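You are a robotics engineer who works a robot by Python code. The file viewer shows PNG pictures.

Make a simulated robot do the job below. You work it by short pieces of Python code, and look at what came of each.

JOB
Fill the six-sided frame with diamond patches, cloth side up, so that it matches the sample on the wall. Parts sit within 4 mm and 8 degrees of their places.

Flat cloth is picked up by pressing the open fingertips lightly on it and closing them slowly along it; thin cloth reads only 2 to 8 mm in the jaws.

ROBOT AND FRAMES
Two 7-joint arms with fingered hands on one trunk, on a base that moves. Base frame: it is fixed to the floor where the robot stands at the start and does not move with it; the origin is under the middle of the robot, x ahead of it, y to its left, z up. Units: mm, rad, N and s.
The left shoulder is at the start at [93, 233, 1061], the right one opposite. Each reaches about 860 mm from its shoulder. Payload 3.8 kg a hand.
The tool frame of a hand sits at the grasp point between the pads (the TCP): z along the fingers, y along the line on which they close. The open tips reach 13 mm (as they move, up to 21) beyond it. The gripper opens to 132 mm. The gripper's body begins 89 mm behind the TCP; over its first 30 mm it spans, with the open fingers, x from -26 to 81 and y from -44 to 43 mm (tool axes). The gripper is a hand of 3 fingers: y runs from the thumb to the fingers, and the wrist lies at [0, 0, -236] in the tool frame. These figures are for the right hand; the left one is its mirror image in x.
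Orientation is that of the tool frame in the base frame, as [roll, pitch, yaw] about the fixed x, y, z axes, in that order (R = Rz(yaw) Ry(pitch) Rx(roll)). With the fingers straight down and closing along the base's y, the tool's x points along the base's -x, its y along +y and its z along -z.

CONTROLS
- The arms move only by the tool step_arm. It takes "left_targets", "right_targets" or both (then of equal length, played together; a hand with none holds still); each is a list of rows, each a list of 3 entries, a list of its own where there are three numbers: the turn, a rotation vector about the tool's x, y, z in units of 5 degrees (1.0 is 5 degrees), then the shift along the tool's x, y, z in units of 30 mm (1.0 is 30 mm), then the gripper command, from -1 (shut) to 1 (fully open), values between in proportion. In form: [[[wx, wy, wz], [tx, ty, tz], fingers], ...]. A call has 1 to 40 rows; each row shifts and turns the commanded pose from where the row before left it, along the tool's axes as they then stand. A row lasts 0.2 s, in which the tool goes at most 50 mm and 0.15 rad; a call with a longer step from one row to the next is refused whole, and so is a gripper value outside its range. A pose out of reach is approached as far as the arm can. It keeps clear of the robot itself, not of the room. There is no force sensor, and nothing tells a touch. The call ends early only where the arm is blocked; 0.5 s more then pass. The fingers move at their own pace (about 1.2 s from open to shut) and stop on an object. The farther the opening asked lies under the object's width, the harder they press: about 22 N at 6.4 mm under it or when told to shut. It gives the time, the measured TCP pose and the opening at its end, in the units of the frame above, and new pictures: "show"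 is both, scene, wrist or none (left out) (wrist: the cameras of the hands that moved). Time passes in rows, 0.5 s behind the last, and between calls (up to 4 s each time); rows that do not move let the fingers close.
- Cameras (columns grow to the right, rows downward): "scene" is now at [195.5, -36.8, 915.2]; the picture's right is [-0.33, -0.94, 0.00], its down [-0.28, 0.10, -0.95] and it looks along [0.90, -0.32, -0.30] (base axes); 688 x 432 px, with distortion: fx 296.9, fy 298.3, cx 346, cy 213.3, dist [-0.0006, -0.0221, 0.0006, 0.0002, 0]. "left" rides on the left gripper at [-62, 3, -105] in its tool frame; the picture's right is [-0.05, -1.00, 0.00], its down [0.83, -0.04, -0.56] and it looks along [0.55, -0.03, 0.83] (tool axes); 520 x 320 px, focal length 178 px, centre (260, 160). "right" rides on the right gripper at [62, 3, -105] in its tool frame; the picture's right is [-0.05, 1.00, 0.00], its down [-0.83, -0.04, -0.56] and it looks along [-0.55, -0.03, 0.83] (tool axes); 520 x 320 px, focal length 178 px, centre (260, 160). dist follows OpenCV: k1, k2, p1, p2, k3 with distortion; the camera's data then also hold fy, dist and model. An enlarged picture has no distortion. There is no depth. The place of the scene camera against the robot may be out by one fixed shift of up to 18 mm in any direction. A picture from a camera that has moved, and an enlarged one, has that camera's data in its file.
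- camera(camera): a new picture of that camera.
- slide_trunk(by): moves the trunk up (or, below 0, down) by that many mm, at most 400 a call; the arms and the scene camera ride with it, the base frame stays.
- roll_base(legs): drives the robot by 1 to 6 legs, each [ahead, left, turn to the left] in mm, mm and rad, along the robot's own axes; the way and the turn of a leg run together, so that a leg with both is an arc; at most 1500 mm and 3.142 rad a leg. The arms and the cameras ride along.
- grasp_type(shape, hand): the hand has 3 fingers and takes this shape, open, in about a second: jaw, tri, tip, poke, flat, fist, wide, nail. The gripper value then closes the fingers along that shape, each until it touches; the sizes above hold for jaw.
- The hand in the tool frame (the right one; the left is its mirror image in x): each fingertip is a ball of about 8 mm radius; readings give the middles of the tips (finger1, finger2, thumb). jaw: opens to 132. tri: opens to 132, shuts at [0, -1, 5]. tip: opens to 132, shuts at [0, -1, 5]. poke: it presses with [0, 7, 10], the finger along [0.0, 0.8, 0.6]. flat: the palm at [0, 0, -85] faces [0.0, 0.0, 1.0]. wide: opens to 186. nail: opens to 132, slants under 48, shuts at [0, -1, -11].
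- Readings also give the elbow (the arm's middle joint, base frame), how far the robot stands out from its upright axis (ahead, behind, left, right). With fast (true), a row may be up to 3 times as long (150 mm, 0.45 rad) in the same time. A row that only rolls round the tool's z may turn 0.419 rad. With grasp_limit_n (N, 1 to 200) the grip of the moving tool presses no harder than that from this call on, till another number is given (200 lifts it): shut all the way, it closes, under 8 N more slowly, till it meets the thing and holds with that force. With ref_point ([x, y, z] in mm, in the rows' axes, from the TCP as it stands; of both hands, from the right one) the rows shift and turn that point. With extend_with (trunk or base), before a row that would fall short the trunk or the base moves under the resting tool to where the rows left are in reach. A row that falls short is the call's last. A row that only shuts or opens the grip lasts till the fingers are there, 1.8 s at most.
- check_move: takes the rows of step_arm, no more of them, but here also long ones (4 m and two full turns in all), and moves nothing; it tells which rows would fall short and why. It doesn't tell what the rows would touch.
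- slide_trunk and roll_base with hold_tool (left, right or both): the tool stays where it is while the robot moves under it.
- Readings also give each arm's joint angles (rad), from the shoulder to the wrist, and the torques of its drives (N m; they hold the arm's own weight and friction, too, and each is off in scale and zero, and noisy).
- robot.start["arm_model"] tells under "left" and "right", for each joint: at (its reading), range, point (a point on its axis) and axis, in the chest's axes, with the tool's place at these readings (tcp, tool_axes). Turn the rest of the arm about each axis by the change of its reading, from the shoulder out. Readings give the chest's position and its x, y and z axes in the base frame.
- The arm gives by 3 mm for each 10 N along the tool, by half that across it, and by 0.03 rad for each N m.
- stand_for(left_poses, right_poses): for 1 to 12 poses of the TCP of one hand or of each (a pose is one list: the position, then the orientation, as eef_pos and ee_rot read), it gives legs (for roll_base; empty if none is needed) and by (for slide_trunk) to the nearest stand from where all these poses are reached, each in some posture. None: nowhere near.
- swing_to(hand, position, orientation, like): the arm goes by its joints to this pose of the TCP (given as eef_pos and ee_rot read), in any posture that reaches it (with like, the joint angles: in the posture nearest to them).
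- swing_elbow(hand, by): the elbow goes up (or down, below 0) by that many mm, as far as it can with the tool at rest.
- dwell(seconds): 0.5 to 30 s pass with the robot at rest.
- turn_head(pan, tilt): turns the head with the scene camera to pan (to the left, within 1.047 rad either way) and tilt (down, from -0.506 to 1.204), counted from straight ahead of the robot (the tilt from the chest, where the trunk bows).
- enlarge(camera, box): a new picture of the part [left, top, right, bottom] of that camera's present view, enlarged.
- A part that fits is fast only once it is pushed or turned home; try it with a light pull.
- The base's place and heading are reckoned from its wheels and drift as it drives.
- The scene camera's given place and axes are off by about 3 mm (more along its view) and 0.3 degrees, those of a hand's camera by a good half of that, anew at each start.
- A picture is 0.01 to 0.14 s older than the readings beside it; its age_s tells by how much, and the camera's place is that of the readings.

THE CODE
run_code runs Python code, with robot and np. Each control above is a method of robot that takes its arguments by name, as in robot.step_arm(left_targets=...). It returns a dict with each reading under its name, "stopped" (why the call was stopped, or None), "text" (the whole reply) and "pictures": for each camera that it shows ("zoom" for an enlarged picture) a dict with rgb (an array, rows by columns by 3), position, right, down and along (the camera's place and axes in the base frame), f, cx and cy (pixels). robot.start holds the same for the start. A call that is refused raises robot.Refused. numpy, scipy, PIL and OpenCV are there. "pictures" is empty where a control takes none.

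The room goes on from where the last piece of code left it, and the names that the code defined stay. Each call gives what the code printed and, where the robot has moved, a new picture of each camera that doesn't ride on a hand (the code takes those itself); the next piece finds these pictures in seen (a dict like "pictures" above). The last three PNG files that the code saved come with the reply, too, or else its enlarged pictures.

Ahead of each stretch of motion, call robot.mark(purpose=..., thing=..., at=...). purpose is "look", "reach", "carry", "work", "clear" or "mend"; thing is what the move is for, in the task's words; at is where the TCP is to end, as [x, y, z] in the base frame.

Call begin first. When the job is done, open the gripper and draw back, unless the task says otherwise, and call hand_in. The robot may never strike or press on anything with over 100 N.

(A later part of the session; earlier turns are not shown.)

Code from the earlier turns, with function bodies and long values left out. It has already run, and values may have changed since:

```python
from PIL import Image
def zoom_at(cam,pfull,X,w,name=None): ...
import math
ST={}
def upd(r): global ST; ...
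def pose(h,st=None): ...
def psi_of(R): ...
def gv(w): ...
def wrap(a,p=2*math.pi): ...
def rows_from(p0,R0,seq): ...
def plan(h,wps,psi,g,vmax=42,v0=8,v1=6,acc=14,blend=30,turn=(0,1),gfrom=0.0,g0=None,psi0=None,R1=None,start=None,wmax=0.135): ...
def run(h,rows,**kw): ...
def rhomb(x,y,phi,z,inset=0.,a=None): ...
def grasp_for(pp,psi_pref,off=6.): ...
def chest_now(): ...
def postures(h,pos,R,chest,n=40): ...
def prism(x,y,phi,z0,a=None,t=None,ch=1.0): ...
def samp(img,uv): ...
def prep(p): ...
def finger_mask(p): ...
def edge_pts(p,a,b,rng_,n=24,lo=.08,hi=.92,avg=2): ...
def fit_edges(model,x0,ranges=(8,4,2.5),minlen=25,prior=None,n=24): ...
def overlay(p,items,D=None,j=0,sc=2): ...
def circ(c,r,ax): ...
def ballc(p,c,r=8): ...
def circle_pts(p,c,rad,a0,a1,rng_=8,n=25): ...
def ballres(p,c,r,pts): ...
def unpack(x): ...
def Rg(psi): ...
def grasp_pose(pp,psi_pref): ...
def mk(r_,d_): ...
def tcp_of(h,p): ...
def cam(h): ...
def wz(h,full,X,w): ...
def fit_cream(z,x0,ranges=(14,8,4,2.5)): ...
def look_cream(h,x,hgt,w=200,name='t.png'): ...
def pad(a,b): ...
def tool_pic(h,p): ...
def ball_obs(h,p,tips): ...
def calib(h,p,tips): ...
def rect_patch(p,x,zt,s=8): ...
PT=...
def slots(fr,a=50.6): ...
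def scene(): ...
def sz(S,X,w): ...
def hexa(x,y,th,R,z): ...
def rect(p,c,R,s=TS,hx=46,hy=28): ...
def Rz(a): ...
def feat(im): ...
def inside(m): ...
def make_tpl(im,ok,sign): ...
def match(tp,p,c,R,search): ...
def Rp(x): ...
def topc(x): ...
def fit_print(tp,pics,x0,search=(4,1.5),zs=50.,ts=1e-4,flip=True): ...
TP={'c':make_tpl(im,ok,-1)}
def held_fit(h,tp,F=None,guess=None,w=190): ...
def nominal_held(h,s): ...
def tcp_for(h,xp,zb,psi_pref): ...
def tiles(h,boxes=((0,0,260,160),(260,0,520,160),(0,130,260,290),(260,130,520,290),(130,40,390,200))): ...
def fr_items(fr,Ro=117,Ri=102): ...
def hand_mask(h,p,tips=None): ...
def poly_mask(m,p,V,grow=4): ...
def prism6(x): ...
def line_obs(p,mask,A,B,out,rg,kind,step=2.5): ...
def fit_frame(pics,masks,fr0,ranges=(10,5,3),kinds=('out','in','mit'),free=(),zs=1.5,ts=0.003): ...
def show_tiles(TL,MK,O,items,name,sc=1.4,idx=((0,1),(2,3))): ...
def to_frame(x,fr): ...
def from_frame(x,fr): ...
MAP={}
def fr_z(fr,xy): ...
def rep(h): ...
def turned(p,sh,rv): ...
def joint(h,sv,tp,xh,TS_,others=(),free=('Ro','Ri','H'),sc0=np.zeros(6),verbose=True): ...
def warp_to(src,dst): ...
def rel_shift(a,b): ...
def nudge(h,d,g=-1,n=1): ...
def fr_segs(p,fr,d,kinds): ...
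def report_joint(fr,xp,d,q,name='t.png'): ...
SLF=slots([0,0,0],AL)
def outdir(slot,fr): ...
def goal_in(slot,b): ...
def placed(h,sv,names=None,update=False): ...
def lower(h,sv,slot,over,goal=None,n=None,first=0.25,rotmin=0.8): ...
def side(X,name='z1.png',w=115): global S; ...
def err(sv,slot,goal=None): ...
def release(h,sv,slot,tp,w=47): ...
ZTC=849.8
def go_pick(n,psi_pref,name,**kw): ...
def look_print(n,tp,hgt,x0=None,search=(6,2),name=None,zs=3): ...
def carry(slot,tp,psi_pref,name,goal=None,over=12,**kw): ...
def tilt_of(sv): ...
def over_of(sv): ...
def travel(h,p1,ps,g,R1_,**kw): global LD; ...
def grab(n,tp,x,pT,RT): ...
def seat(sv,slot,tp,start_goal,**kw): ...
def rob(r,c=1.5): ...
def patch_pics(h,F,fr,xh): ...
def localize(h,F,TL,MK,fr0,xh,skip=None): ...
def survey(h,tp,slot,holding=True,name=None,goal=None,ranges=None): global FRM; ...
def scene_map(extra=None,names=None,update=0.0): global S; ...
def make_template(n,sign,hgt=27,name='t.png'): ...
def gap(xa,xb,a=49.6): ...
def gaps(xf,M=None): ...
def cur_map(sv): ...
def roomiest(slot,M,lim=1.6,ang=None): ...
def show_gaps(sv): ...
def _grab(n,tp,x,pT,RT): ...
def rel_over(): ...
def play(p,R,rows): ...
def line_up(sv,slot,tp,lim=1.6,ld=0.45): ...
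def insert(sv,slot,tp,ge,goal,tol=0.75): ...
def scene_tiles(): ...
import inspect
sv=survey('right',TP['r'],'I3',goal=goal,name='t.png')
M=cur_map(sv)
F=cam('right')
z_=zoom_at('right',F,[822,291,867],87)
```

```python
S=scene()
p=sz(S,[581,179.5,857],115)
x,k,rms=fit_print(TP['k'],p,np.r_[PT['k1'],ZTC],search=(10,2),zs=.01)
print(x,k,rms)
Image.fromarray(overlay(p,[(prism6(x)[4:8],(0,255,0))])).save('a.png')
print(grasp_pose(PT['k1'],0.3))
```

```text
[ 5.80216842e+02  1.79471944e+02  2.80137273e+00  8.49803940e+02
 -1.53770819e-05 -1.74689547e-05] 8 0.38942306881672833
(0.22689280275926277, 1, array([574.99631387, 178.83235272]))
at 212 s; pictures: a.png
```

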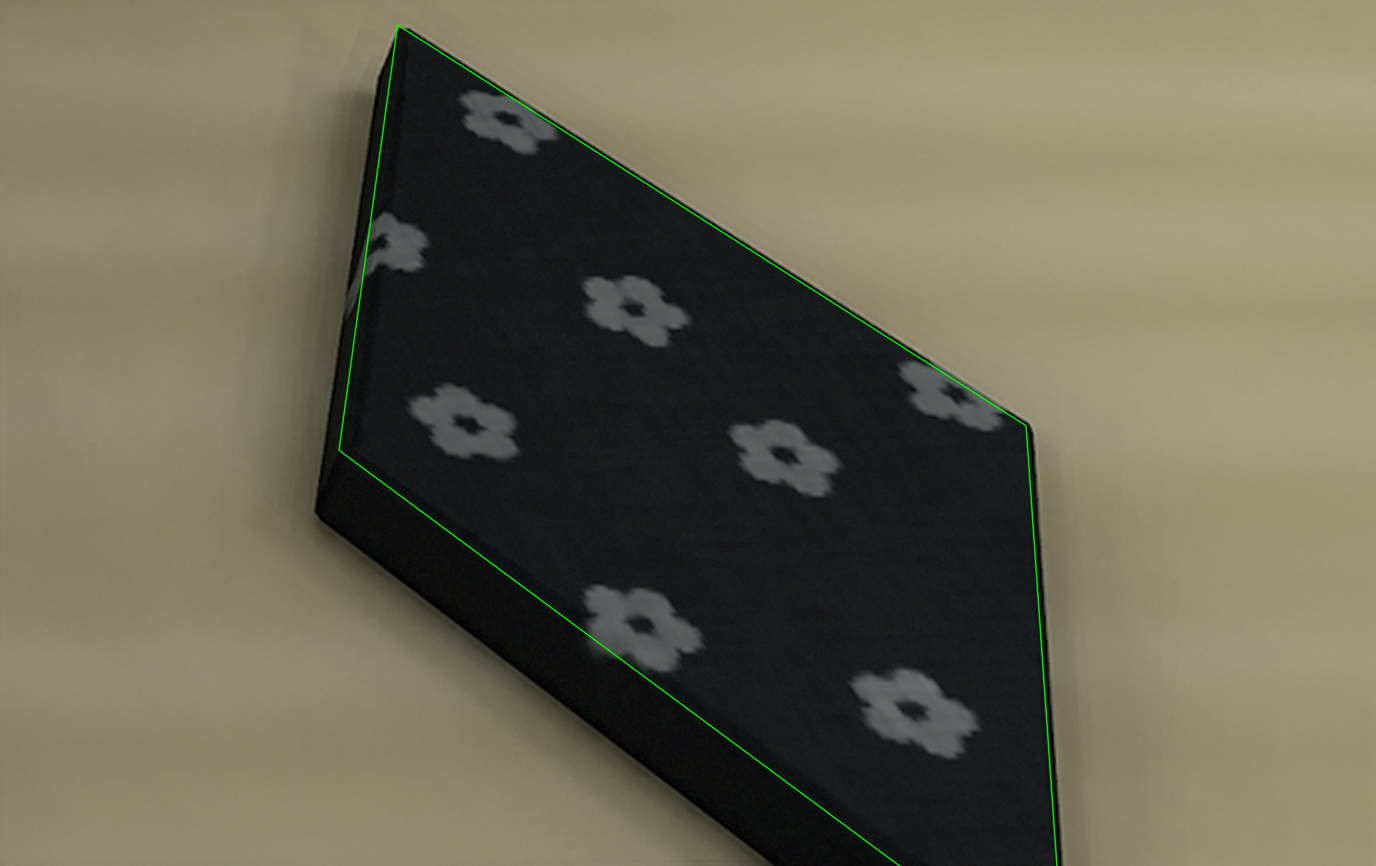

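```python
PT['k1']=[580.2,179.5,2.80137]
ps,s,xy=grasp_pose(PT['k1'],0.25); print(math.degrees(ps),s,xy)
p0=pose('right')[0]; p1=np.r_[xy,ZTC+27]; up=912
rows=plan('right',[[*p0[:2],up],[*p1[:2],up],p1],ps,gv(49),vmax=42,v0=7,v1=4,acc=11,blend=[24,28],R1=Rg(ps),turn=(0.1,0.9),g0=-1,gfrom=0.05)
cm=robot.check_move(right_targets=rows); print(cm['text'][:300])
if 'fall short' not in cm['text']:
    robot.mark(purpose='reach',thing='last black diamond patch',at=[*xy,852.2])
    run('right',rows); d=p1[:2]-p0[:2]; LD=np.r_[1.05*d/np.linalg.norm(d),0]
    x,pT,RT,z_,k=look_print('k1',TP['k'],28,search=(8,2),name='a.png')
    side([875,275,865])
```

```text
10.506677854563414 1 [574.17295295 179.09416282]
every row is in reach
right fingertips at the last pose, as now bent (base frame): [[562.0, 179.0, 888.0], [585.0, 185.0, 889.0], [576.0, 171.0, 890.0]]
right t 215.9 [573.5 176.  877.3] psi 10.6 w 49.3 q [0.73, 1.23, -0.78, 2.43, -1.87, 1.64, 2.67] tq [12.9, 8.2, 3.3, 1.0]
  k1 [581.01 181.36   2.8  850.12] height 27.25 in tool [-8.42  1.51 27.25] ang -30.20 n 8 rms 0.07
at 216 s; pictures: scene, a.png, z1.png
```

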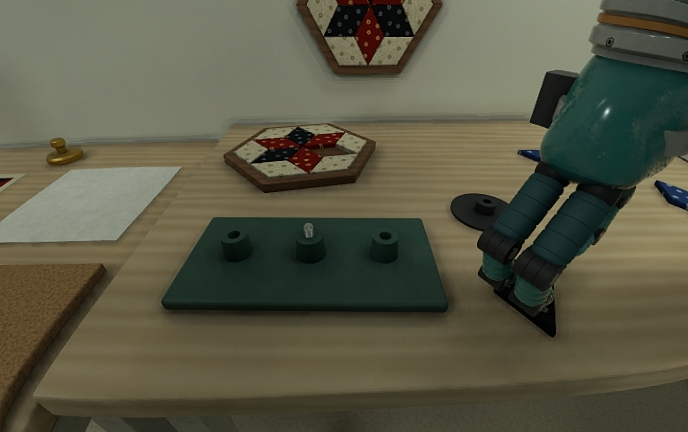

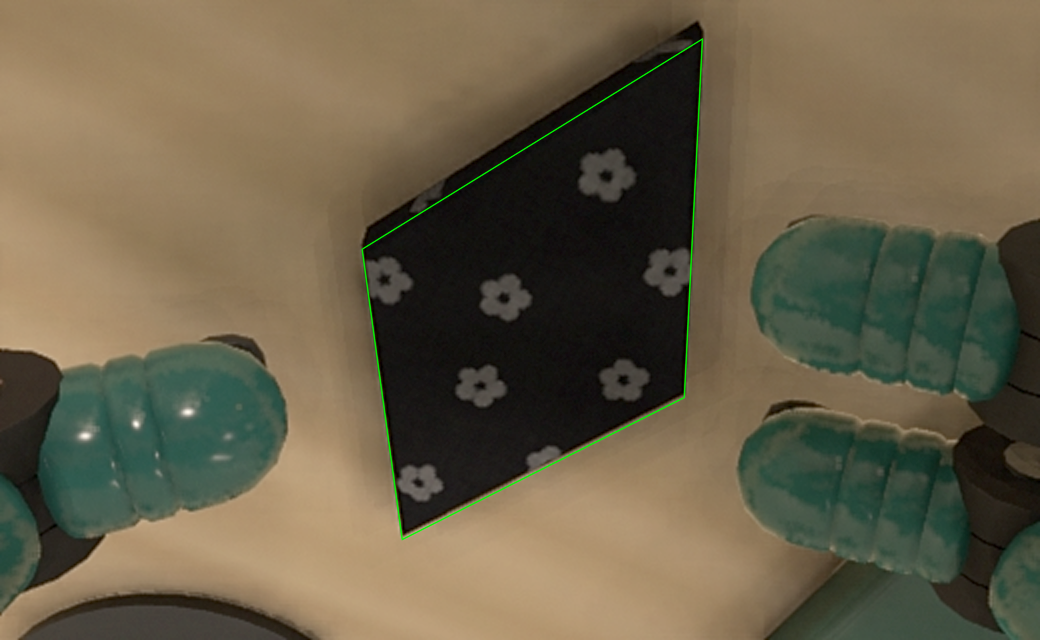

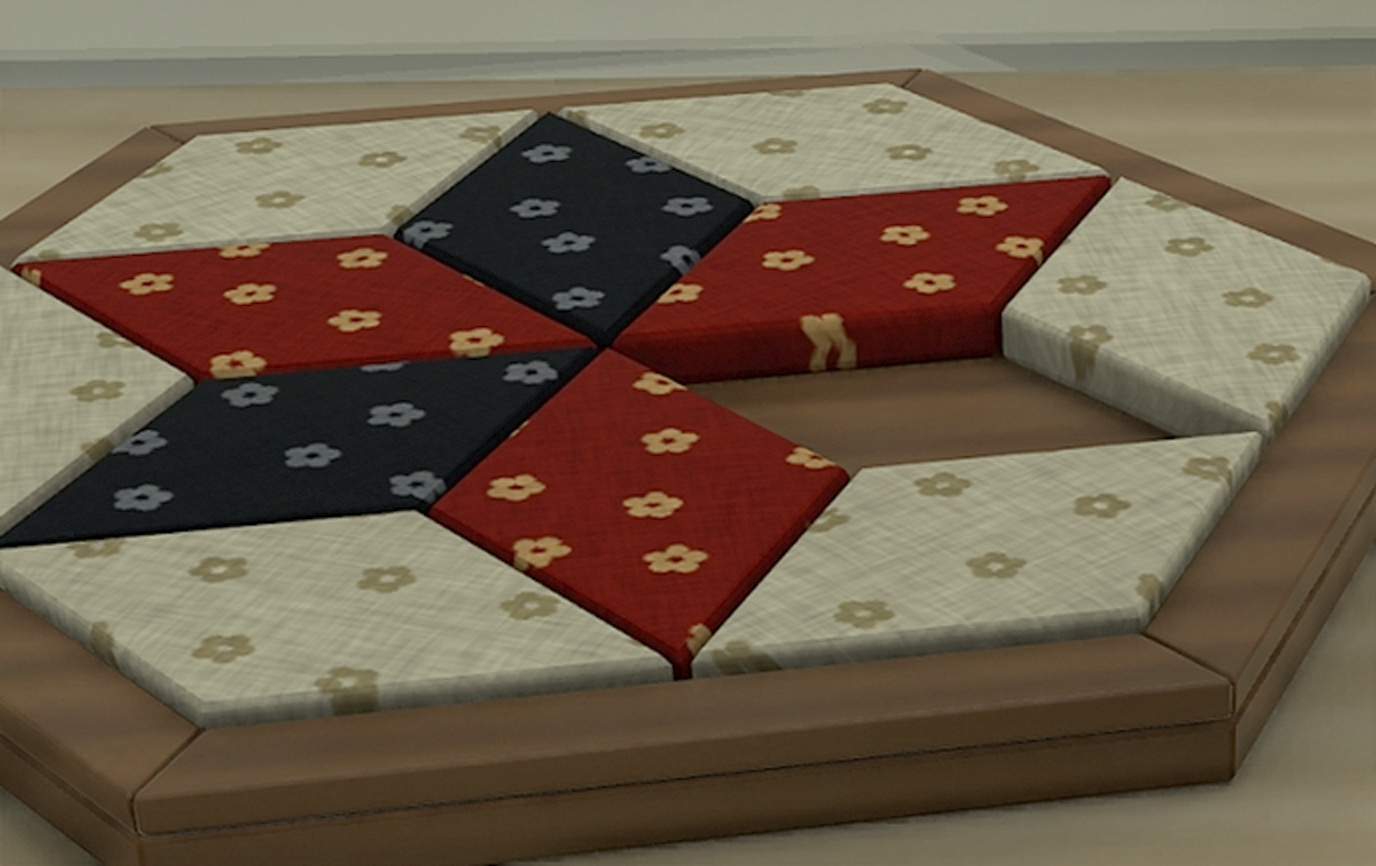

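```python
frs,out=scene_map()
HG=2.25
xh=grab('k1',TP['k'],x,pT,RT); print(xh)
```

```text
scene frame [9.0556e+02 2.7763e+02 3.5000e-01 8.4988e+02] [20.08 -0.11  0.04] {('mit', 1): (16, -0.49), ('mit', 2): (6, -0.08), ('mit', 3): (8, 0.37), ('mit', 4): (12, 0.77), ('out', 0): (80, -0.08), ('out', 1): (58, 0.11), ('out', 2): (66, -0.03), ('out', 3): (74, 0.05), ('out', 4): (39, -0.17)}
  O2 off goal (0.04 0.50) -0.16 deg; vs map (0.06 0.19) 0.10 n6 rms 0.24
  O1 off goal (-0.13 0.49) -0.21 deg; vs map (-0.17 0.06) -0.02 n6 rms 0.16
  O5 off goal (-0.10 -0.50) -0.18 deg; vs map (-0.02 0.04) 0.01 n6 rms 0.16
  O4 off goal (-0.15 -0.40) -0.20 deg; vs map (-0.09 -0.01) -0.05 n6 rms 0.20
  O0 off goal (0.01 -0.10) 0.03 deg; vs map (-0.20 0.04) -0.06 n6 rms 0.23
  O3 off goal (-0.58 -0.29) -0.38 deg; vs map (-0.22 -0.38) 0.08 n6 rms 0.24
  I0 off goal (-0.21 -0.08) 0.30 deg; vs map (-0.11 0.02) -0.01 n8 rms 0.05
  I1 off goal (-0.29 -0.10) -0.09 deg; vs map (-0.03 -0.07) 0.02 n7 rms 0.10
  I5 off goal (-0.03 0.02) 0.11 deg; vs map (0.05 -0.17) -0.03 n7 rms 0.06
  I2 off goal (-0.70 0.05) -0.05 deg; vs map (0.02 0.31) 0.32 n8 rms 0.12
  I3 off goal (-0.41 0.40) -0.10 deg; vs map (0.41 0.49) 0.02 n7 rms 0.07
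right t 217.2 [574.7 178.7 851.9] psi 10.6 w 49.3 q [0.7, 1.19, -0.83, 2.39, -1.96, 1.62, 2.65] tq [11.8, 7.3, 3.2, 1.1]
  k1 [582.32 180.89   2.8  850.37] height 2.41 in tool [-6.84 -0.93  2.43] ang -30.20 n 8 rms 0.10
right t 218.4 [574.7 178.9 852.3] psi 10.6 w 36.0 q [0.7, 1.19, -0.83, 2.39, -1.95, 1.62, 2.65] tq [11.2, 7.8, 3.0, 1.0]
 held right [-6.93 -0.49  2.58] ang -30.05 world tilt [-0.8  -0.22] n 6 rms 0.11
[ 5.82350825e+02  1.81532391e+02  2.80113818e+00  8.50643379e+02
 -1.40059465e-02 -3.79900673e-03]
at 218 s; pictures: scene, 1175_zoom.png, 1178_zoom.png, 1181_zoom.png
```

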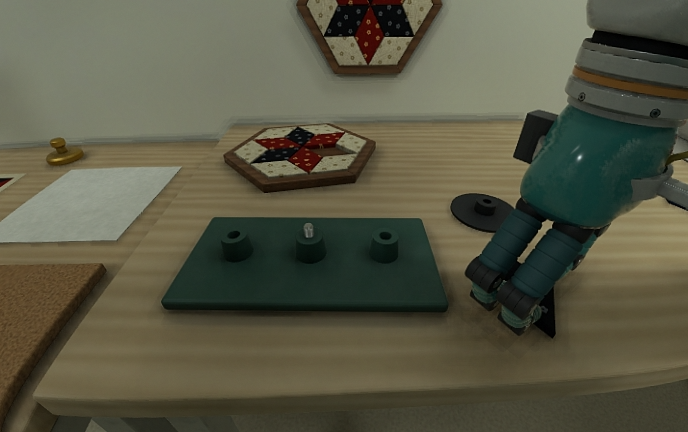

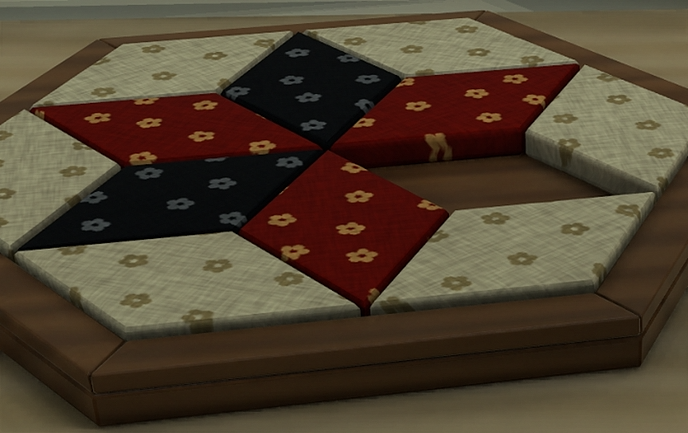

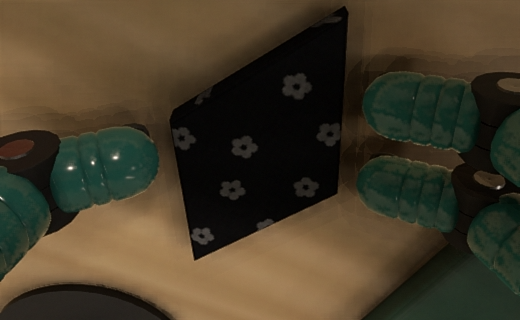

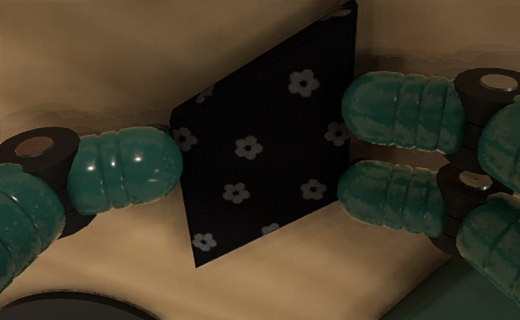

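```python
for n in ('I3','I2','O3'): MAP[n]=(out[n],MAP[n][1])
sv=carry('I4',TP['k'],1.4,'last black diamond patch',over=14,up=912)
```

```text
I4 [875.3 235.6 874.8] psi 80.1
right t 222.1 [876.4 235.4 873.9] psi 79.9 w 35.9 q [1.31, 0.63, -1.0, 1.03, -1.86, 1.57, 0.79] tq [25.6, 6.5, 3.4, 0.9]
 held right [-7.04 -0.52  2.68] ang -30.05 world tilt [-0.1  -0.29] n 6 rms 0.08
 frame [904.08 277.65] th 20.04 z 849.75 tilt [-0.23 -0.04] mit2:3/-0.1 mit4:11/0.0 mit5:12/0.1 out0:24/-0.2 out1:38/-0.1 out4:61/0.0 out5:20/-0.1
  nb O2(6):0.18,-0.01 O1(6):0.03,-0.03 O5(4):-0.39,0.23 O4(6):-0.09,0.12 O0(1):-0.30,0.25 O3(1):0.27,-0.29 I0(3):-0.11,0.01 I1(7):-0.05,0.01 I5(3):-0.12,0.04 I2(8):0.15,-0.08 I3(4):0.22,-0.18
 error xy [ 0.83 -1.32] ang -0.10 over floor 13.37
at 222 s; pictures: scene, t.png
```

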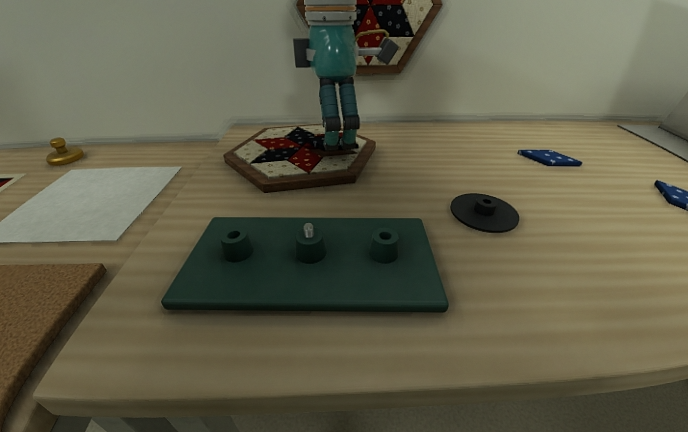

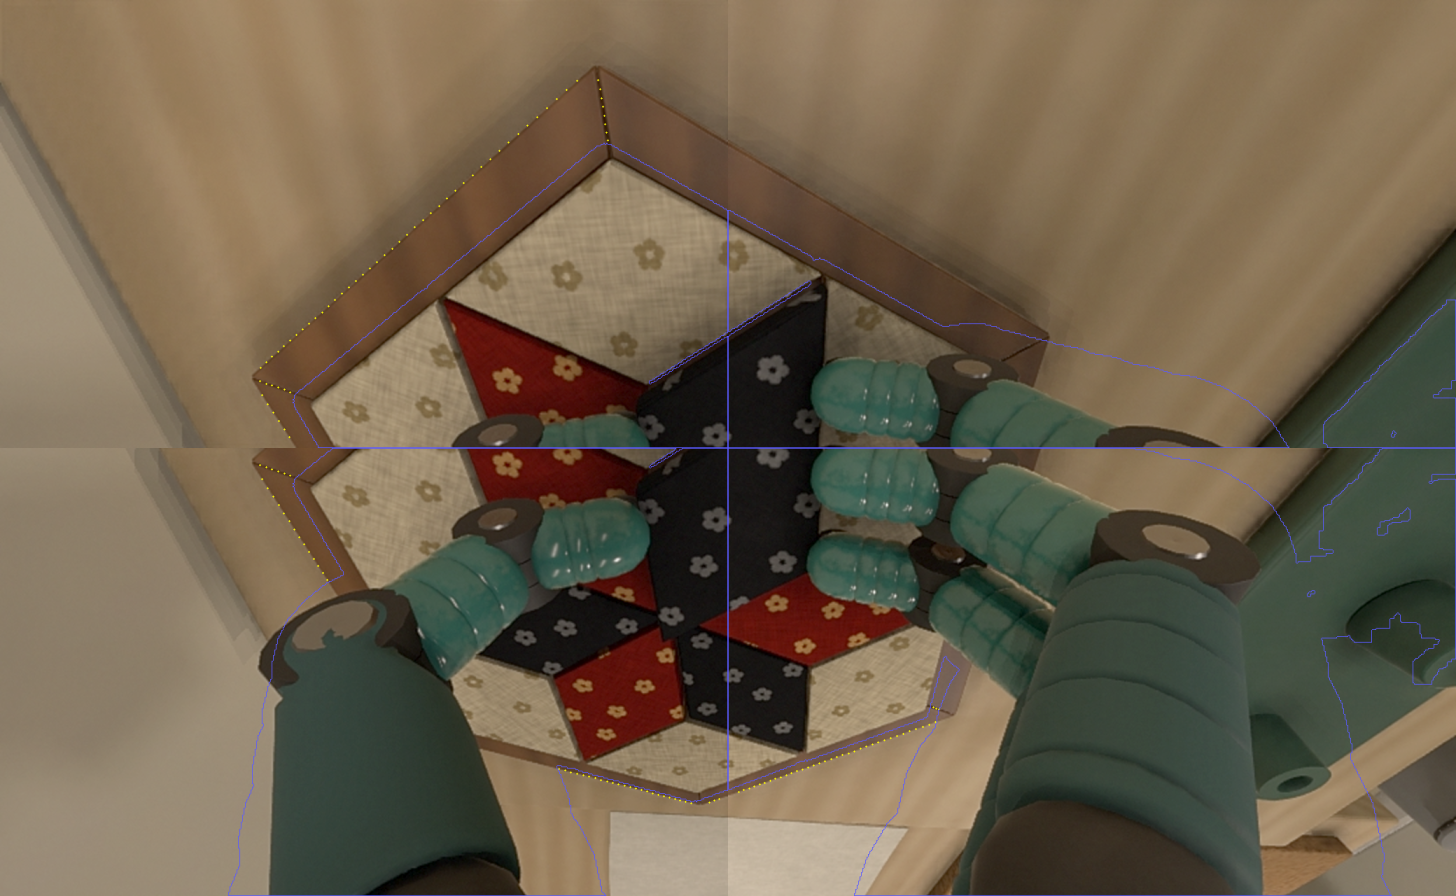

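```python
M=cur_map(sv)
r=roomiest('I4',M,1.2); print((r-SLF['I4'])[:2].round(2),{k:float(v) for k,v in gaps(r,M).items()})
for d in [(0,0),(-0.1,0.05),(-0.2,0),(0,0.15)]:
    gl=np.array(SLF['I4'])+[d[0],d[1],math.radians(-0.1)]
    print(d,'outward %.2f'%(-0.866*d[0]-0.5*d[1]),{k:float(v) for k,v in gaps(gl,M).items()})
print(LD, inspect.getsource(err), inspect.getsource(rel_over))
```

```text
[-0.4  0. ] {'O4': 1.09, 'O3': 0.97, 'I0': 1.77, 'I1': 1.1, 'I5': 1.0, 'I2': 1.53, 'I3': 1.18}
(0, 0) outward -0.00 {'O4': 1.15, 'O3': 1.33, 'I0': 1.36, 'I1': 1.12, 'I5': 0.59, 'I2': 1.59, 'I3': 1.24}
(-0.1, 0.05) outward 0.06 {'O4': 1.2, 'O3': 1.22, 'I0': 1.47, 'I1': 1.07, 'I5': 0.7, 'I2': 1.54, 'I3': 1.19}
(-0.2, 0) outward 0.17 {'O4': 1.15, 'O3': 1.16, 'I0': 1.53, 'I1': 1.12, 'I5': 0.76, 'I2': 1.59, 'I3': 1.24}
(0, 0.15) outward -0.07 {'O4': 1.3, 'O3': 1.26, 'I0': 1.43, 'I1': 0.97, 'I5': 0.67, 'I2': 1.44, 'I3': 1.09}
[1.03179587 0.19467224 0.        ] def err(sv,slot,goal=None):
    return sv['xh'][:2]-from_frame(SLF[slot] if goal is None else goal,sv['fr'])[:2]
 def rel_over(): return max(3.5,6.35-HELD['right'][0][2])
at 222 s; pictures: none, as the robot has not moved
```

```python
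ge=np.array(SLF['I4'])+[-0.15,0.1,0]
s2=dict(sv); s2['pT']=sv['pT']-0.35*LD
lower('right',s2,'I4',9.6,goal=ge,n=3)
sv=survey('right',TP['k'],'I4',goal=ge,name='t.png'); g=show_gaps(sv)
print((to_frame(sv['xh'],sv['fr'])-SLF['I4'])[:2].round(2))
```

```text
move [-0.65  1.43 -3.77] [0. 0. 0.]
right t 223.0 [874.8 236.2 870. ] psi 79.9 w 35.9 q [1.3, 0.63, -1.0, 1.02, -1.86, 1.56, 0.79] tq [25.5, 5.7, 3.3, 0.8]
 held right [-7.02 -0.52  2.66] ang -30.04 world tilt [-0.08 -0.25] n 6 rms 0.08
 frame [904.18 277.53] th 19.93 z 848.79 tilt [-0.21 -0.02] mit4:8/0.0 mit5:16/0.0 out0:22/-0.2 out1:37/-0.1 out4:58/-0.1 out5:19/-0.1
  nb O2(6):0.22,0.01 O1(6):0.08,-0.04 O5(4):-0.39,0.24 O4(6):-0.08,0.14 O3(1):0.25,-0.24 I0(3):-0.09,0.01 I1(7):-0.02,-0.01 I5(3):-0.10,0.02 I2(8):0.19,-0.08 I3(4):0.26,-0.18
 error xy [ 0.65 -0.16] ang -0.12 over floor 9.41
  gaps {'O4': 0.91, 'O3': 1.83, 'I0': 0.9, 'I1': 1.4, 'I5': 0.13, 'I2': 1.89, 'I3': 1.53}
[ 0.41 -0.27]
at 223 s; pictures: scene, t.png
```

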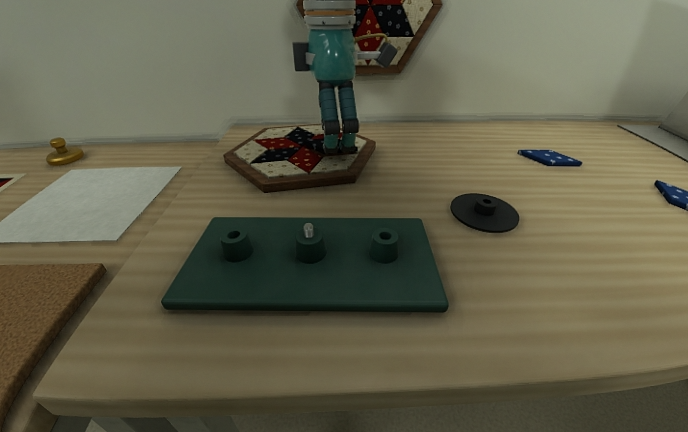

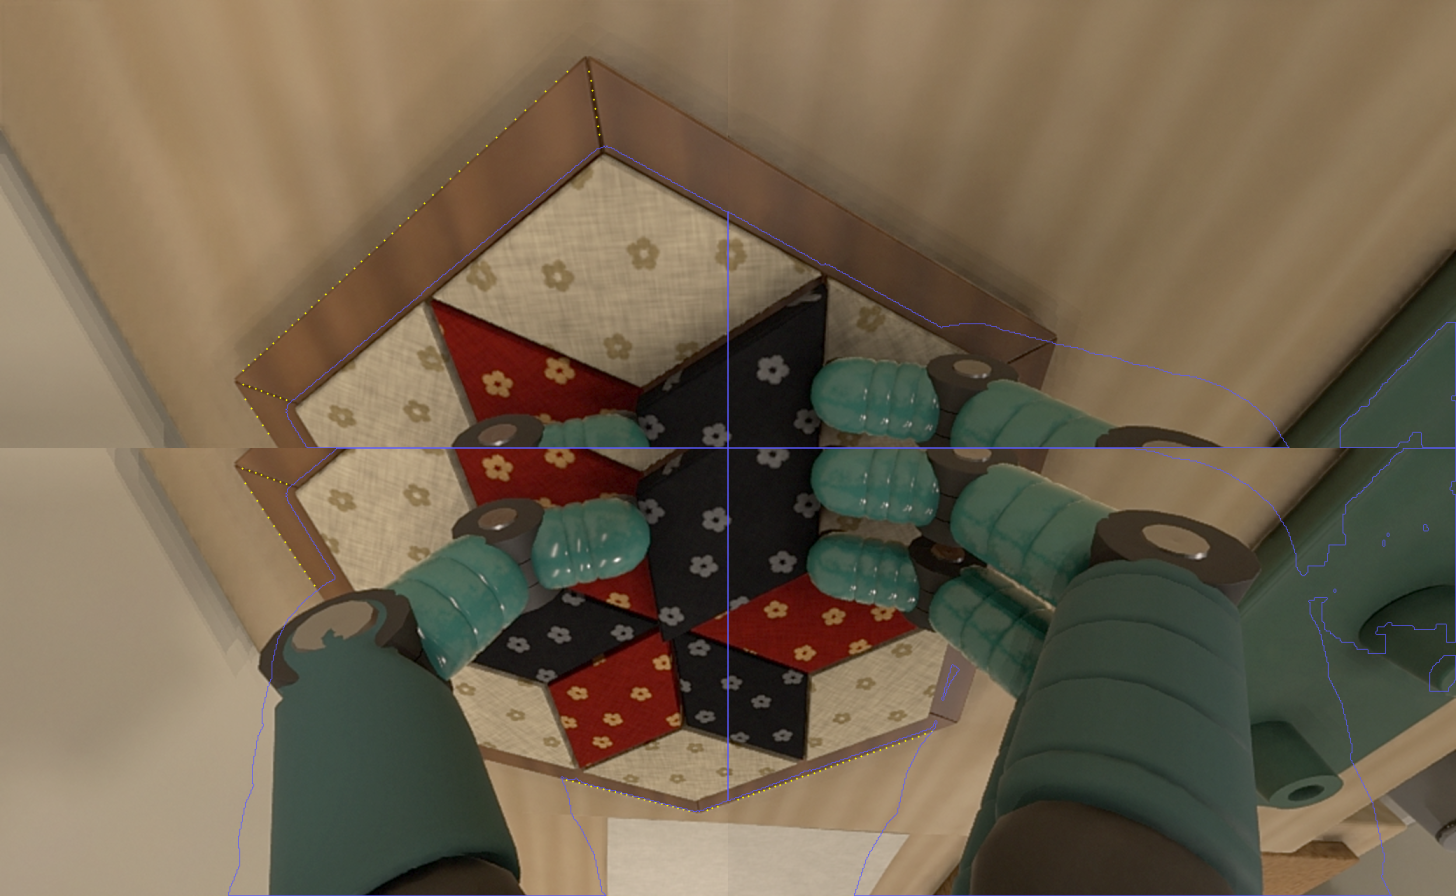

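```python
e=err(sv,'I4',ge); c=-0.85*np.r_[e,0]; dz=rel_over()-over_of(sv); pT,RT=sv['pT'],sv['RT']
run('right',rows_from(pT,RT,[(pT+c+[0,0,dz*f_],RT,-1) for f_ in(.08,.45,.83,1)]))
sv=survey('right',TP['k'],'I4',goal=ge,name='t.png'); g=show_gaps(sv)
print((to_frame(sv['xh'],sv['fr'])-SLF['I4'])[:2].round(2),'tilt',tilt_of(sv))
side([865,230,865],w=80)
```

```text
right t 224.2 [875.  237.8 864.3] psi 79.9 w 35.9 q [1.3, 0.62, -1.01, 1.02, -1.86, 1.56, 0.79] tq [25.2, 5.6, 3.3, 0.7]
 held right [-7.02 -0.51  2.65] ang -30.04 world tilt [-0.25 -0.21] n 6 rms 0.08
 frame [904.62 276.71] th 20.00 z 848.19 tilt [-0.36 -0.  ] mit4:8/0.1 mit5:16/0.1 out0:20/-0.2 out1:33/-0.2 out4:55/-0.0 out5:18/-0.1
  nb O2(6):0.23,0.03 O1(6):0.07,-0.04 O5(4):-0.38,0.24 O4(6):-0.07,0.13 I0(4):-0.11,0.02 I1(7):-0.02,-0.00 I5(3):-0.11,0.03 I2(8):0.20,-0.06 I3(6):0.25,-0.15
 error xy [-0.15  0.28] ang -0.13 over floor 3.71
  gaps {'O4': 1.58, 'O3': 0.96, 'I0': 1.72, 'I1': 1.07, 'I5': 0.97, 'I2': 1.22, 'I3': 0.86}
[-0.2   0.41] tilt 0.23355694524664747
at 224 s; pictures: scene, t.png, z1.png
```

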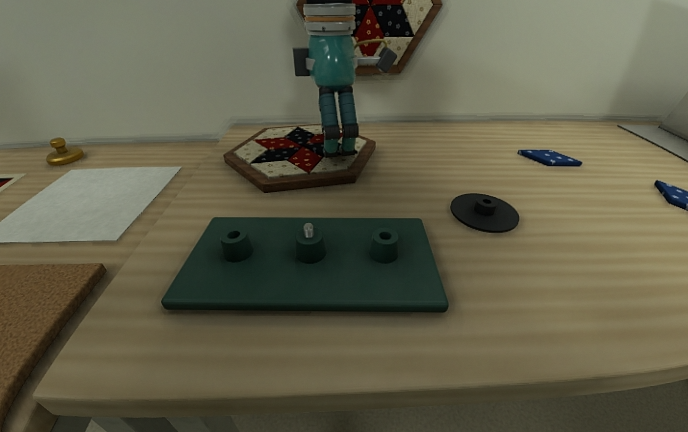

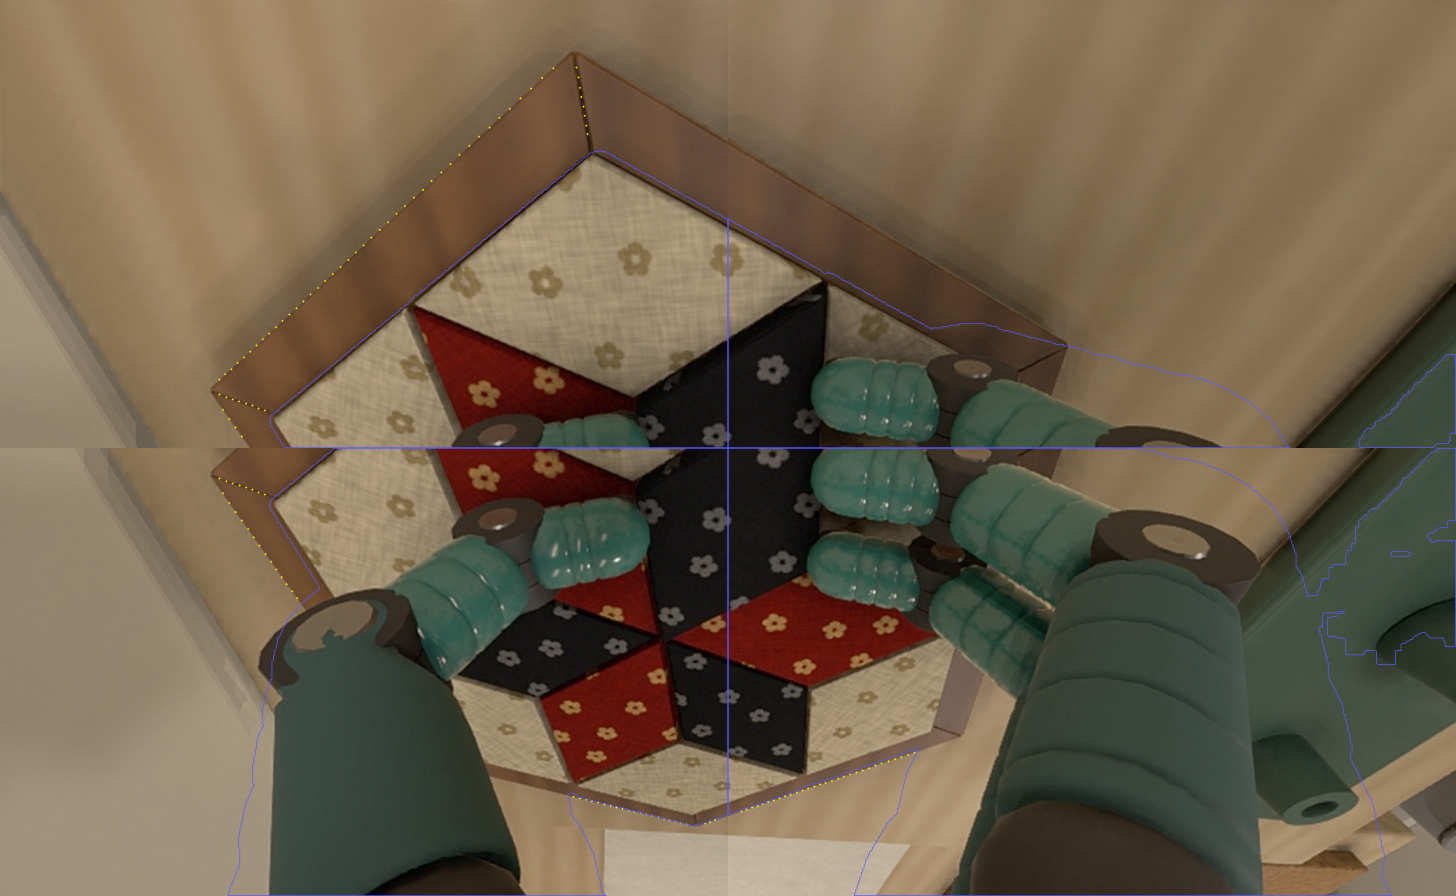

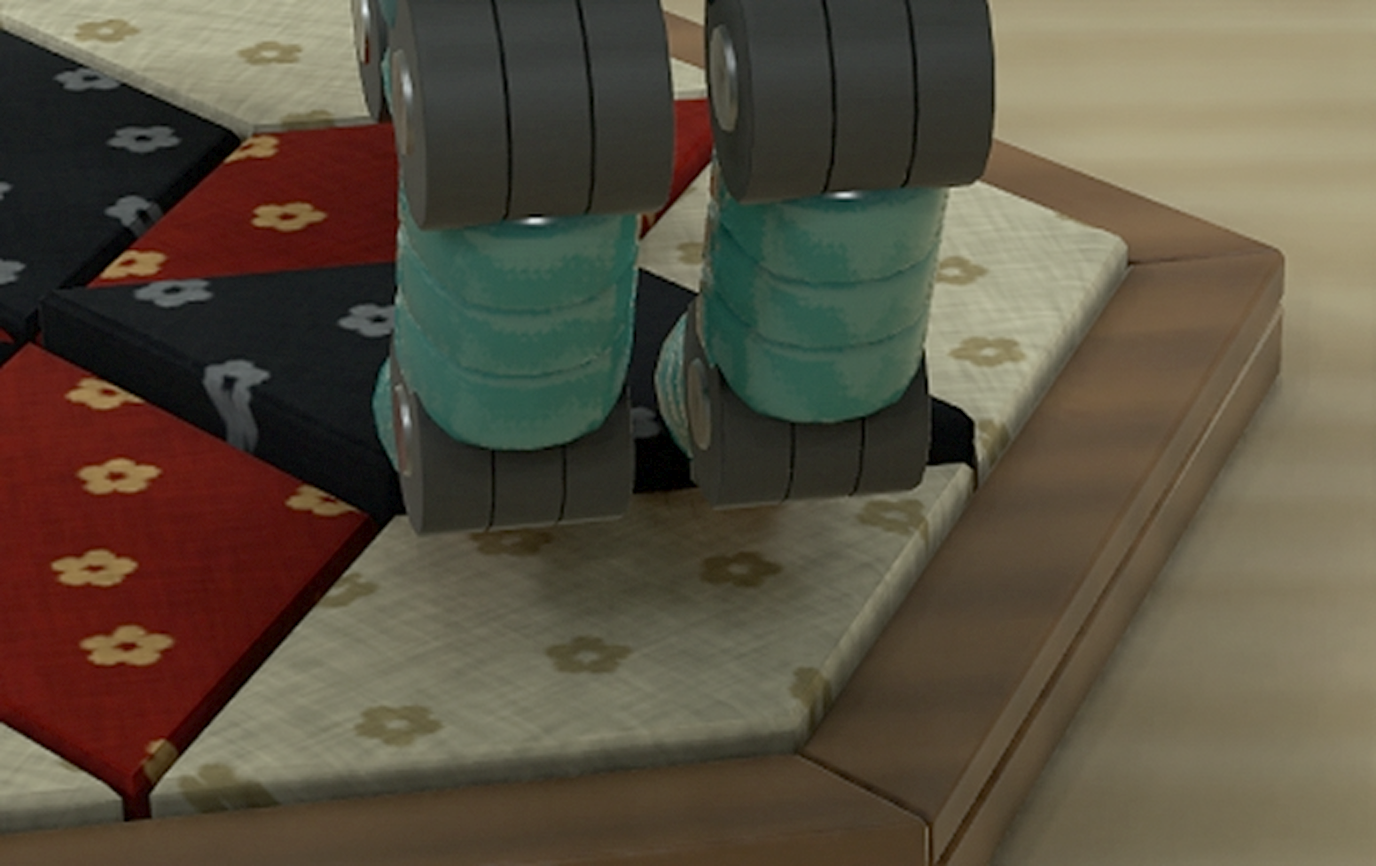

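```python
sv=release('right',sv,'I4',TP['k']); print(over_of(sv),tilt_of(sv))
side([880,255,865],w=100)
```

```text
right t 225.2 [875.  237.8 864.4] psi 79.9 w 47.9 q [1.3, 0.62, -1.01, 1.02, -1.86, 1.56, 0.79] tq [25.7, 6.2, 3.3, 0.8]
 held right [-6.69 -0.61  6.37] ang -29.97 world tilt [-0.15 -0.01] n 8 rms 0.06
 frame [904.61 276.72] th 19.99 z 848.63 tilt [-0.34  0.01] mit4:8/0.0 mit5:16/0.1 out0:23/-0.2 out1:34/-0.2 out4:55/-0.0 out5:16/-0.1
  nb O2(6):0.22,0.01 O1(6):0.08,-0.04 O5(3):-0.40,0.27 O4(6):-0.08,0.13 I0(5):-0.10,0.04 I1(7):-0.01,0.01 I5(3):-0.12,0.03 I2(8):0.20,-0.06 I3(7):0.25,-0.16
 error xy [-0.26 -0.01] ang -0.04 over floor -0.34
 placed I4 off [-0.25  0.08]
-0.33774973444898926 0.19450488037560493
at 225 s; pictures: scene, z1.png
```

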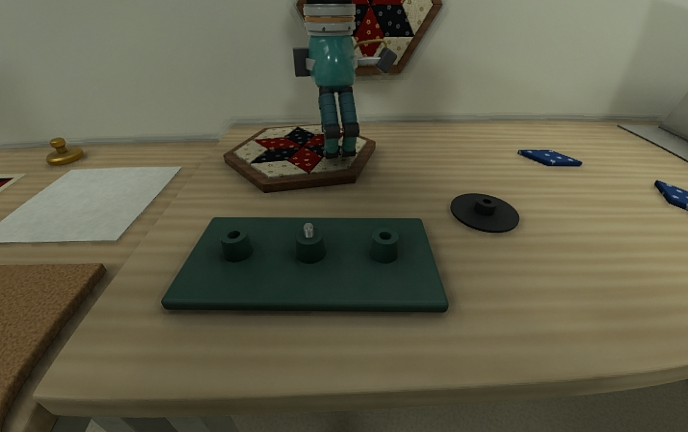

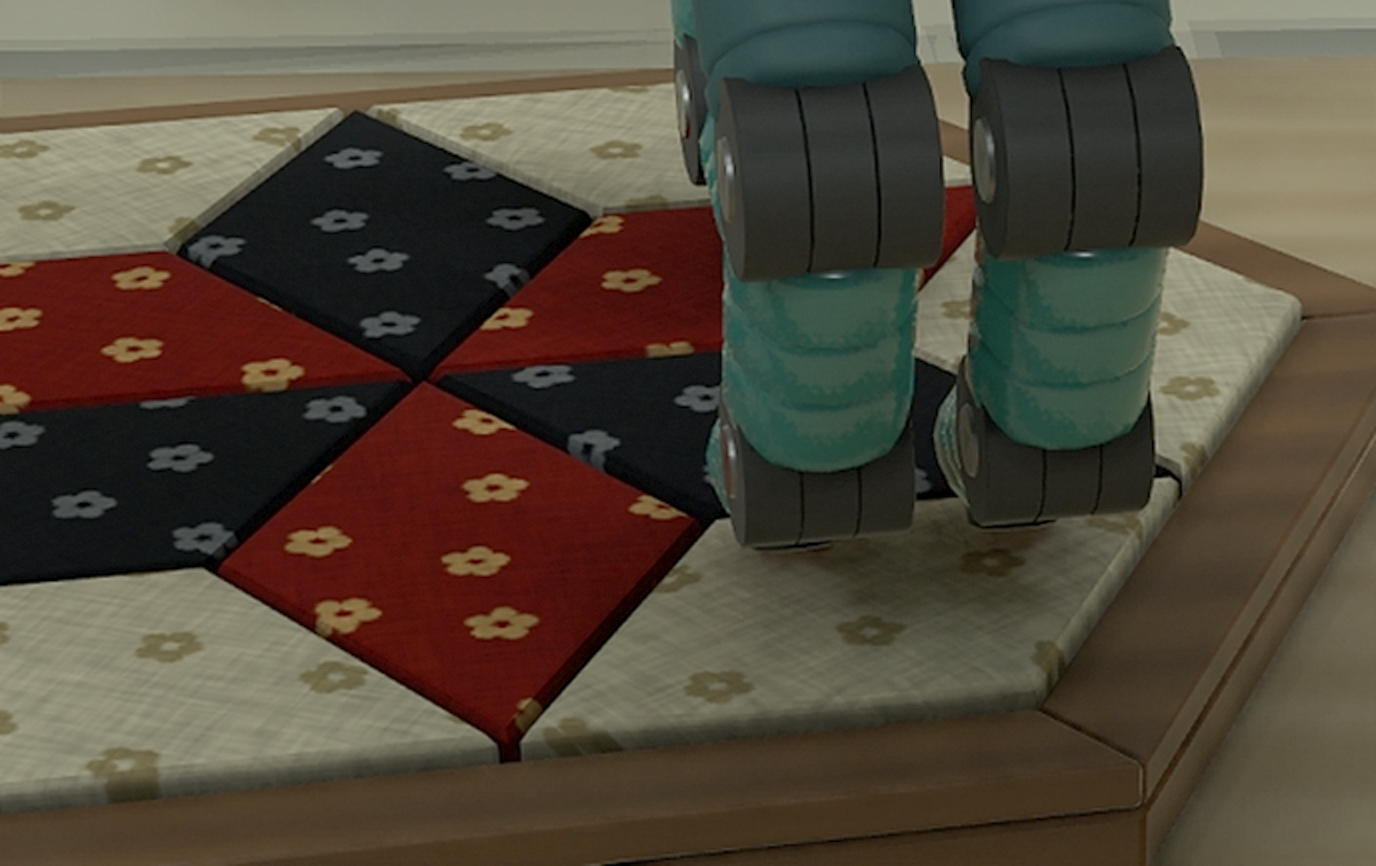

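```python
p0,R0=pose('right'); p1=np.array([690.,60.,1000.])
rows=plan('right',[[*p0[:2],950],p1],math.radians(55),1.0,vmax=42,v0=8,v1=6,acc=12,blend=[50],turn=(0.25,1.0),g0=gv(47),gfrom=0.3)
lrows=[[[0,0,0],[0,0,0],1.0] for r_ in rows]
print(len(rows),[round(r_[2],2) for r_ in rows])
cm=robot.check_move(right_targets=rows); print(cm['text'][:300])
if 'fall short' not in cm['text']:
    robot.mark(purpose='clear',thing='filled six-sided frame',at=p1.tolist())
    r_=robot.step_arm(right_targets=rows,left_targets=lrows); upd(r_); print(r_['stopped'],pose('right')[0],pose('left')[0],ST['right_grip_width'],ST['left_grip_width'])
```

```text
12 [-0.29, -0.29, -0.29, -0.29, 1.0, 1.0, 1.0, 1.0, 1.0, 1.0, 1.0, 1.0]
every row is in reach
right fingertips at the last pose, as now bent (base frame): [[658.0, 67.0, 1011.0], [672.0, 87.0, 1011.0], [716.0, 41.0, 1012.0]]
None [690.   58.6 999.1] [ 620.3  700.5 1042.4] 131.3 131.2
at 229 s; pictures: scene
```

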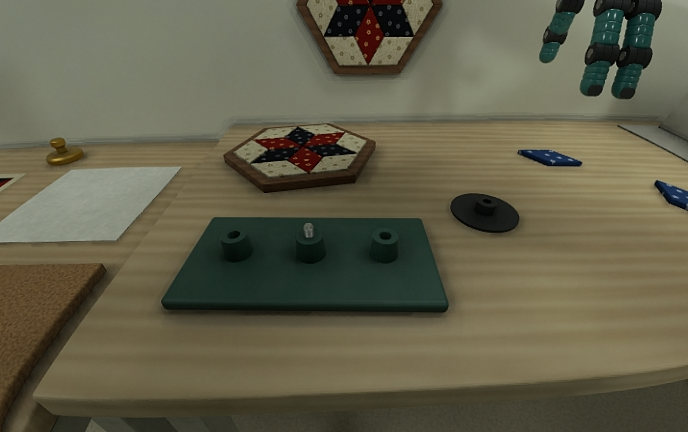

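```python
frs,out=scene_map()
print('worst offset %.2f mm, worst angle %.2f deg'%(max(np.linalg.norm((v-SLF[n])[:2]) for n,v in out.items()),max(abs(math.degrees(wrap(v[2]-SLF[n][2],math.pi))) for n,v in out.items())),len(out))
a=robot.enlarge(camera='scene',box=[215,105,385,212])['pictures']['zoom']; Image.fromarray(a['rgb']).resize((1376,864),Image.LANCZOS).save('a.png')
b=robot.enlarge(camera='scene',box=[285,0,455,107])['pictures']['zoom']; Image.fromarray(b['rgb']).save('b.png')
c=robot.camera(camera='right')['pictures']['right']; Image.fromarray(c['rgb']).resize((1040,640),Image.LANCZOS).save('c.png')
```

```text
scene frame [9.0554e+02 2.7763e+02 3.5000e-01 8.5001e+02] [20.09 -0.1   0.07] {('mit', 0): (5, -0.9), ('mit', 1): (16, -0.43), ('mit', 2): (4, 0.15), ('mit', 3): (3, 0.31), ('mit', 4): (12, 0.77), ('out', 0): (80, -0.03), ('out', 1): (58, 0.13), ('out', 2): (66, -0.05), ('out', 3): (74, 0.04), ('out', 4): (65, -0.06), ('out', 5): (76, -0.1)}
  O2 off goal (-0.03 0.53) -0.17 deg; vs map (-0.01 0.23) 0.10 n6 rms 0.23
  O1 off goal (-0.14 0.49) -0.21 deg; vs map (-0.19 0.07) -0.02 n6 rms 0.18
  O5 off goal (-0.03 -0.56) -0.21 deg; vs map (0.05 -0.02) -0.02 n6 rms 0.17
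  O4 off goal (-0.14 -0.41) -0.21 deg; vs map (-0.08 -0.02) -0.06 n6 rms 0.21
  O0 off goal (0.09 -0.14) 0.03 deg; vs map (-0.12 0.00) -0.05 n6 rms 0.24
  O3 off goal (-0.61 -0.31) -0.39 deg; vs map (-0.04 -0.02) -0.01 n6 rms 0.26
  I0 off goal (-0.17 -0.11) 0.31 deg; vs map (-0.07 -0.01) -0.01 n8 rms 0.06
  I1 off goal (-0.27 -0.12) -0.10 deg; vs map (-0.02 -0.09) 0.00 n7 rms 0.09
  I5 off goal (-0.00 -0.00) 0.12 deg; vs map (0.07 -0.19) -0.02 n7 rms 0.07
  I2 off goal (-0.73 0.07) -0.04 deg; vs map (-0.02 0.01) 0.01 n8 rms 0.12
  I3 off goal (-0.44 0.43) -0.09 deg; vs map (-0.04 0.03) 0.01 n7 rms 0.08
  I4 off goal (-0.58 0.02) -0.07 deg; vs map (-0.33 -0.06) -0.02 n8 rms 0.08
worst offset 0.73 mm, worst angle 0.39 deg 12
at 229 s; pictures: a.png, b.png, c.png
```

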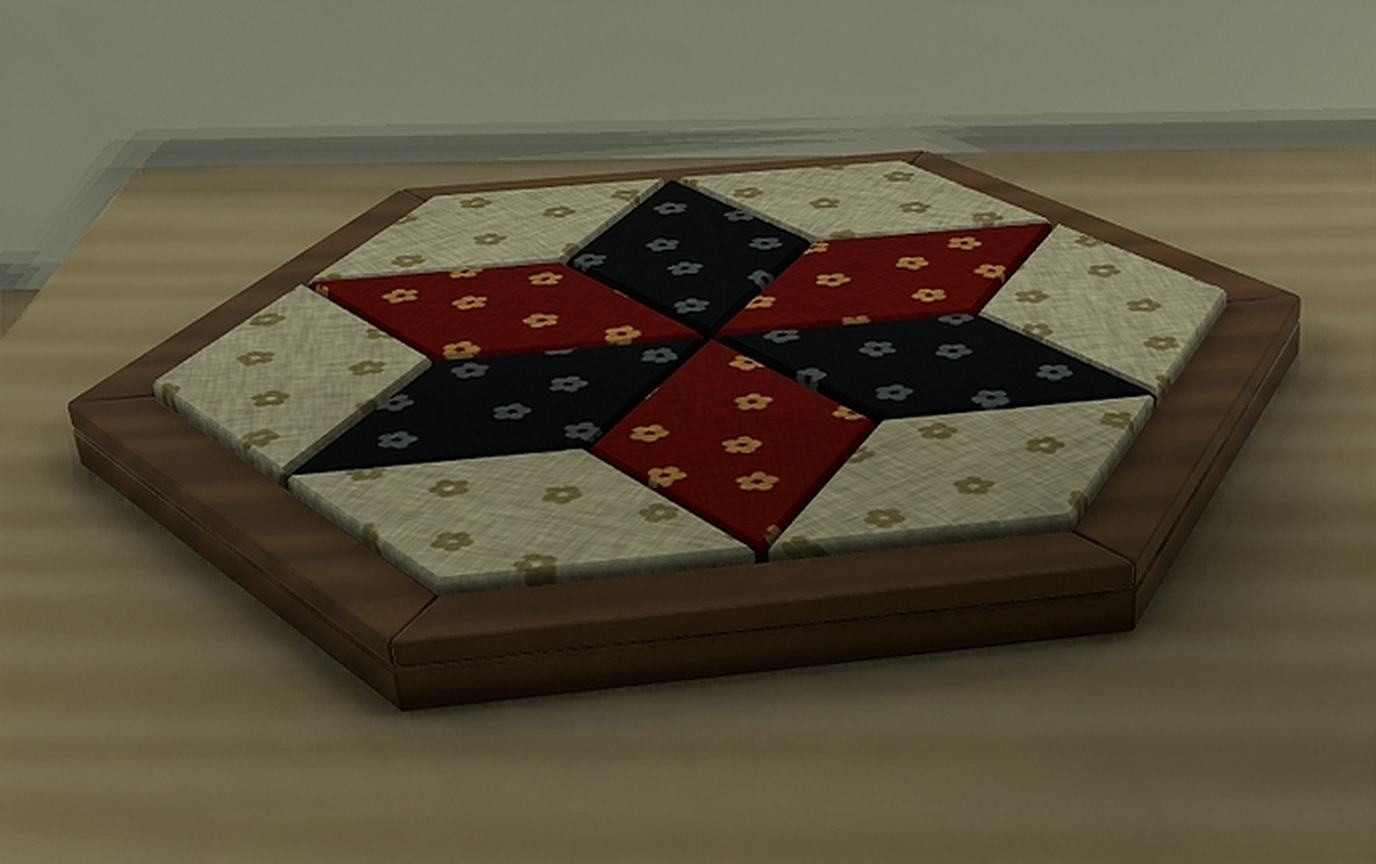

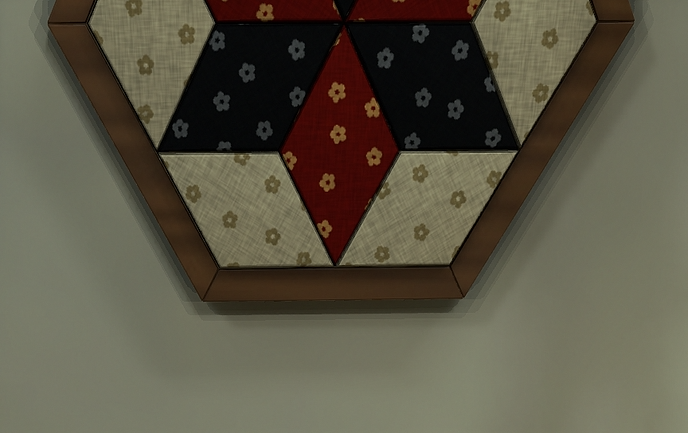

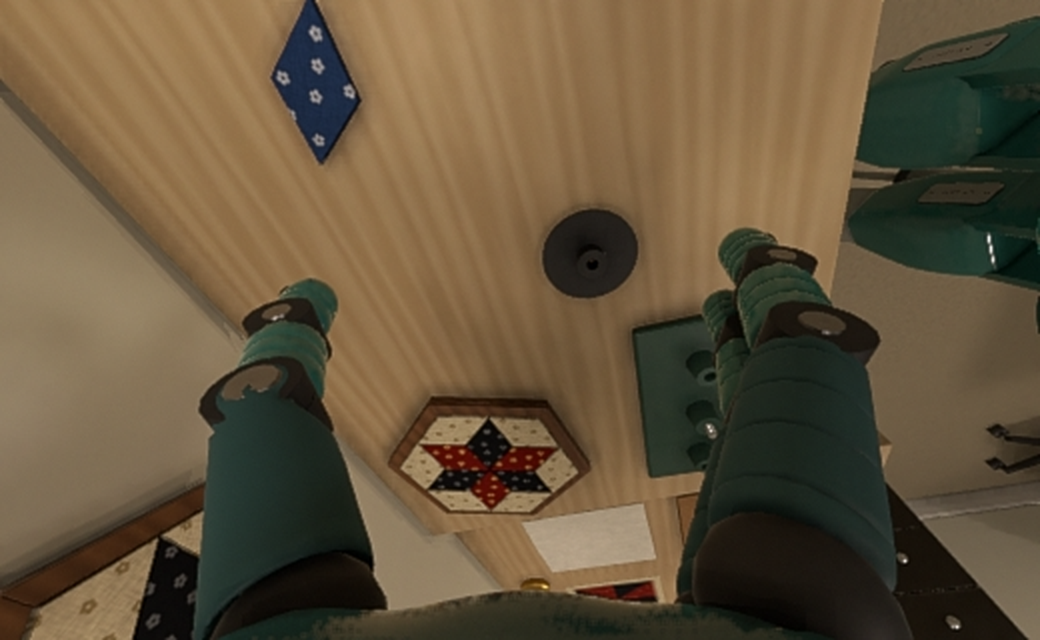

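Request:
hand_in()

```text
Handed in.
```

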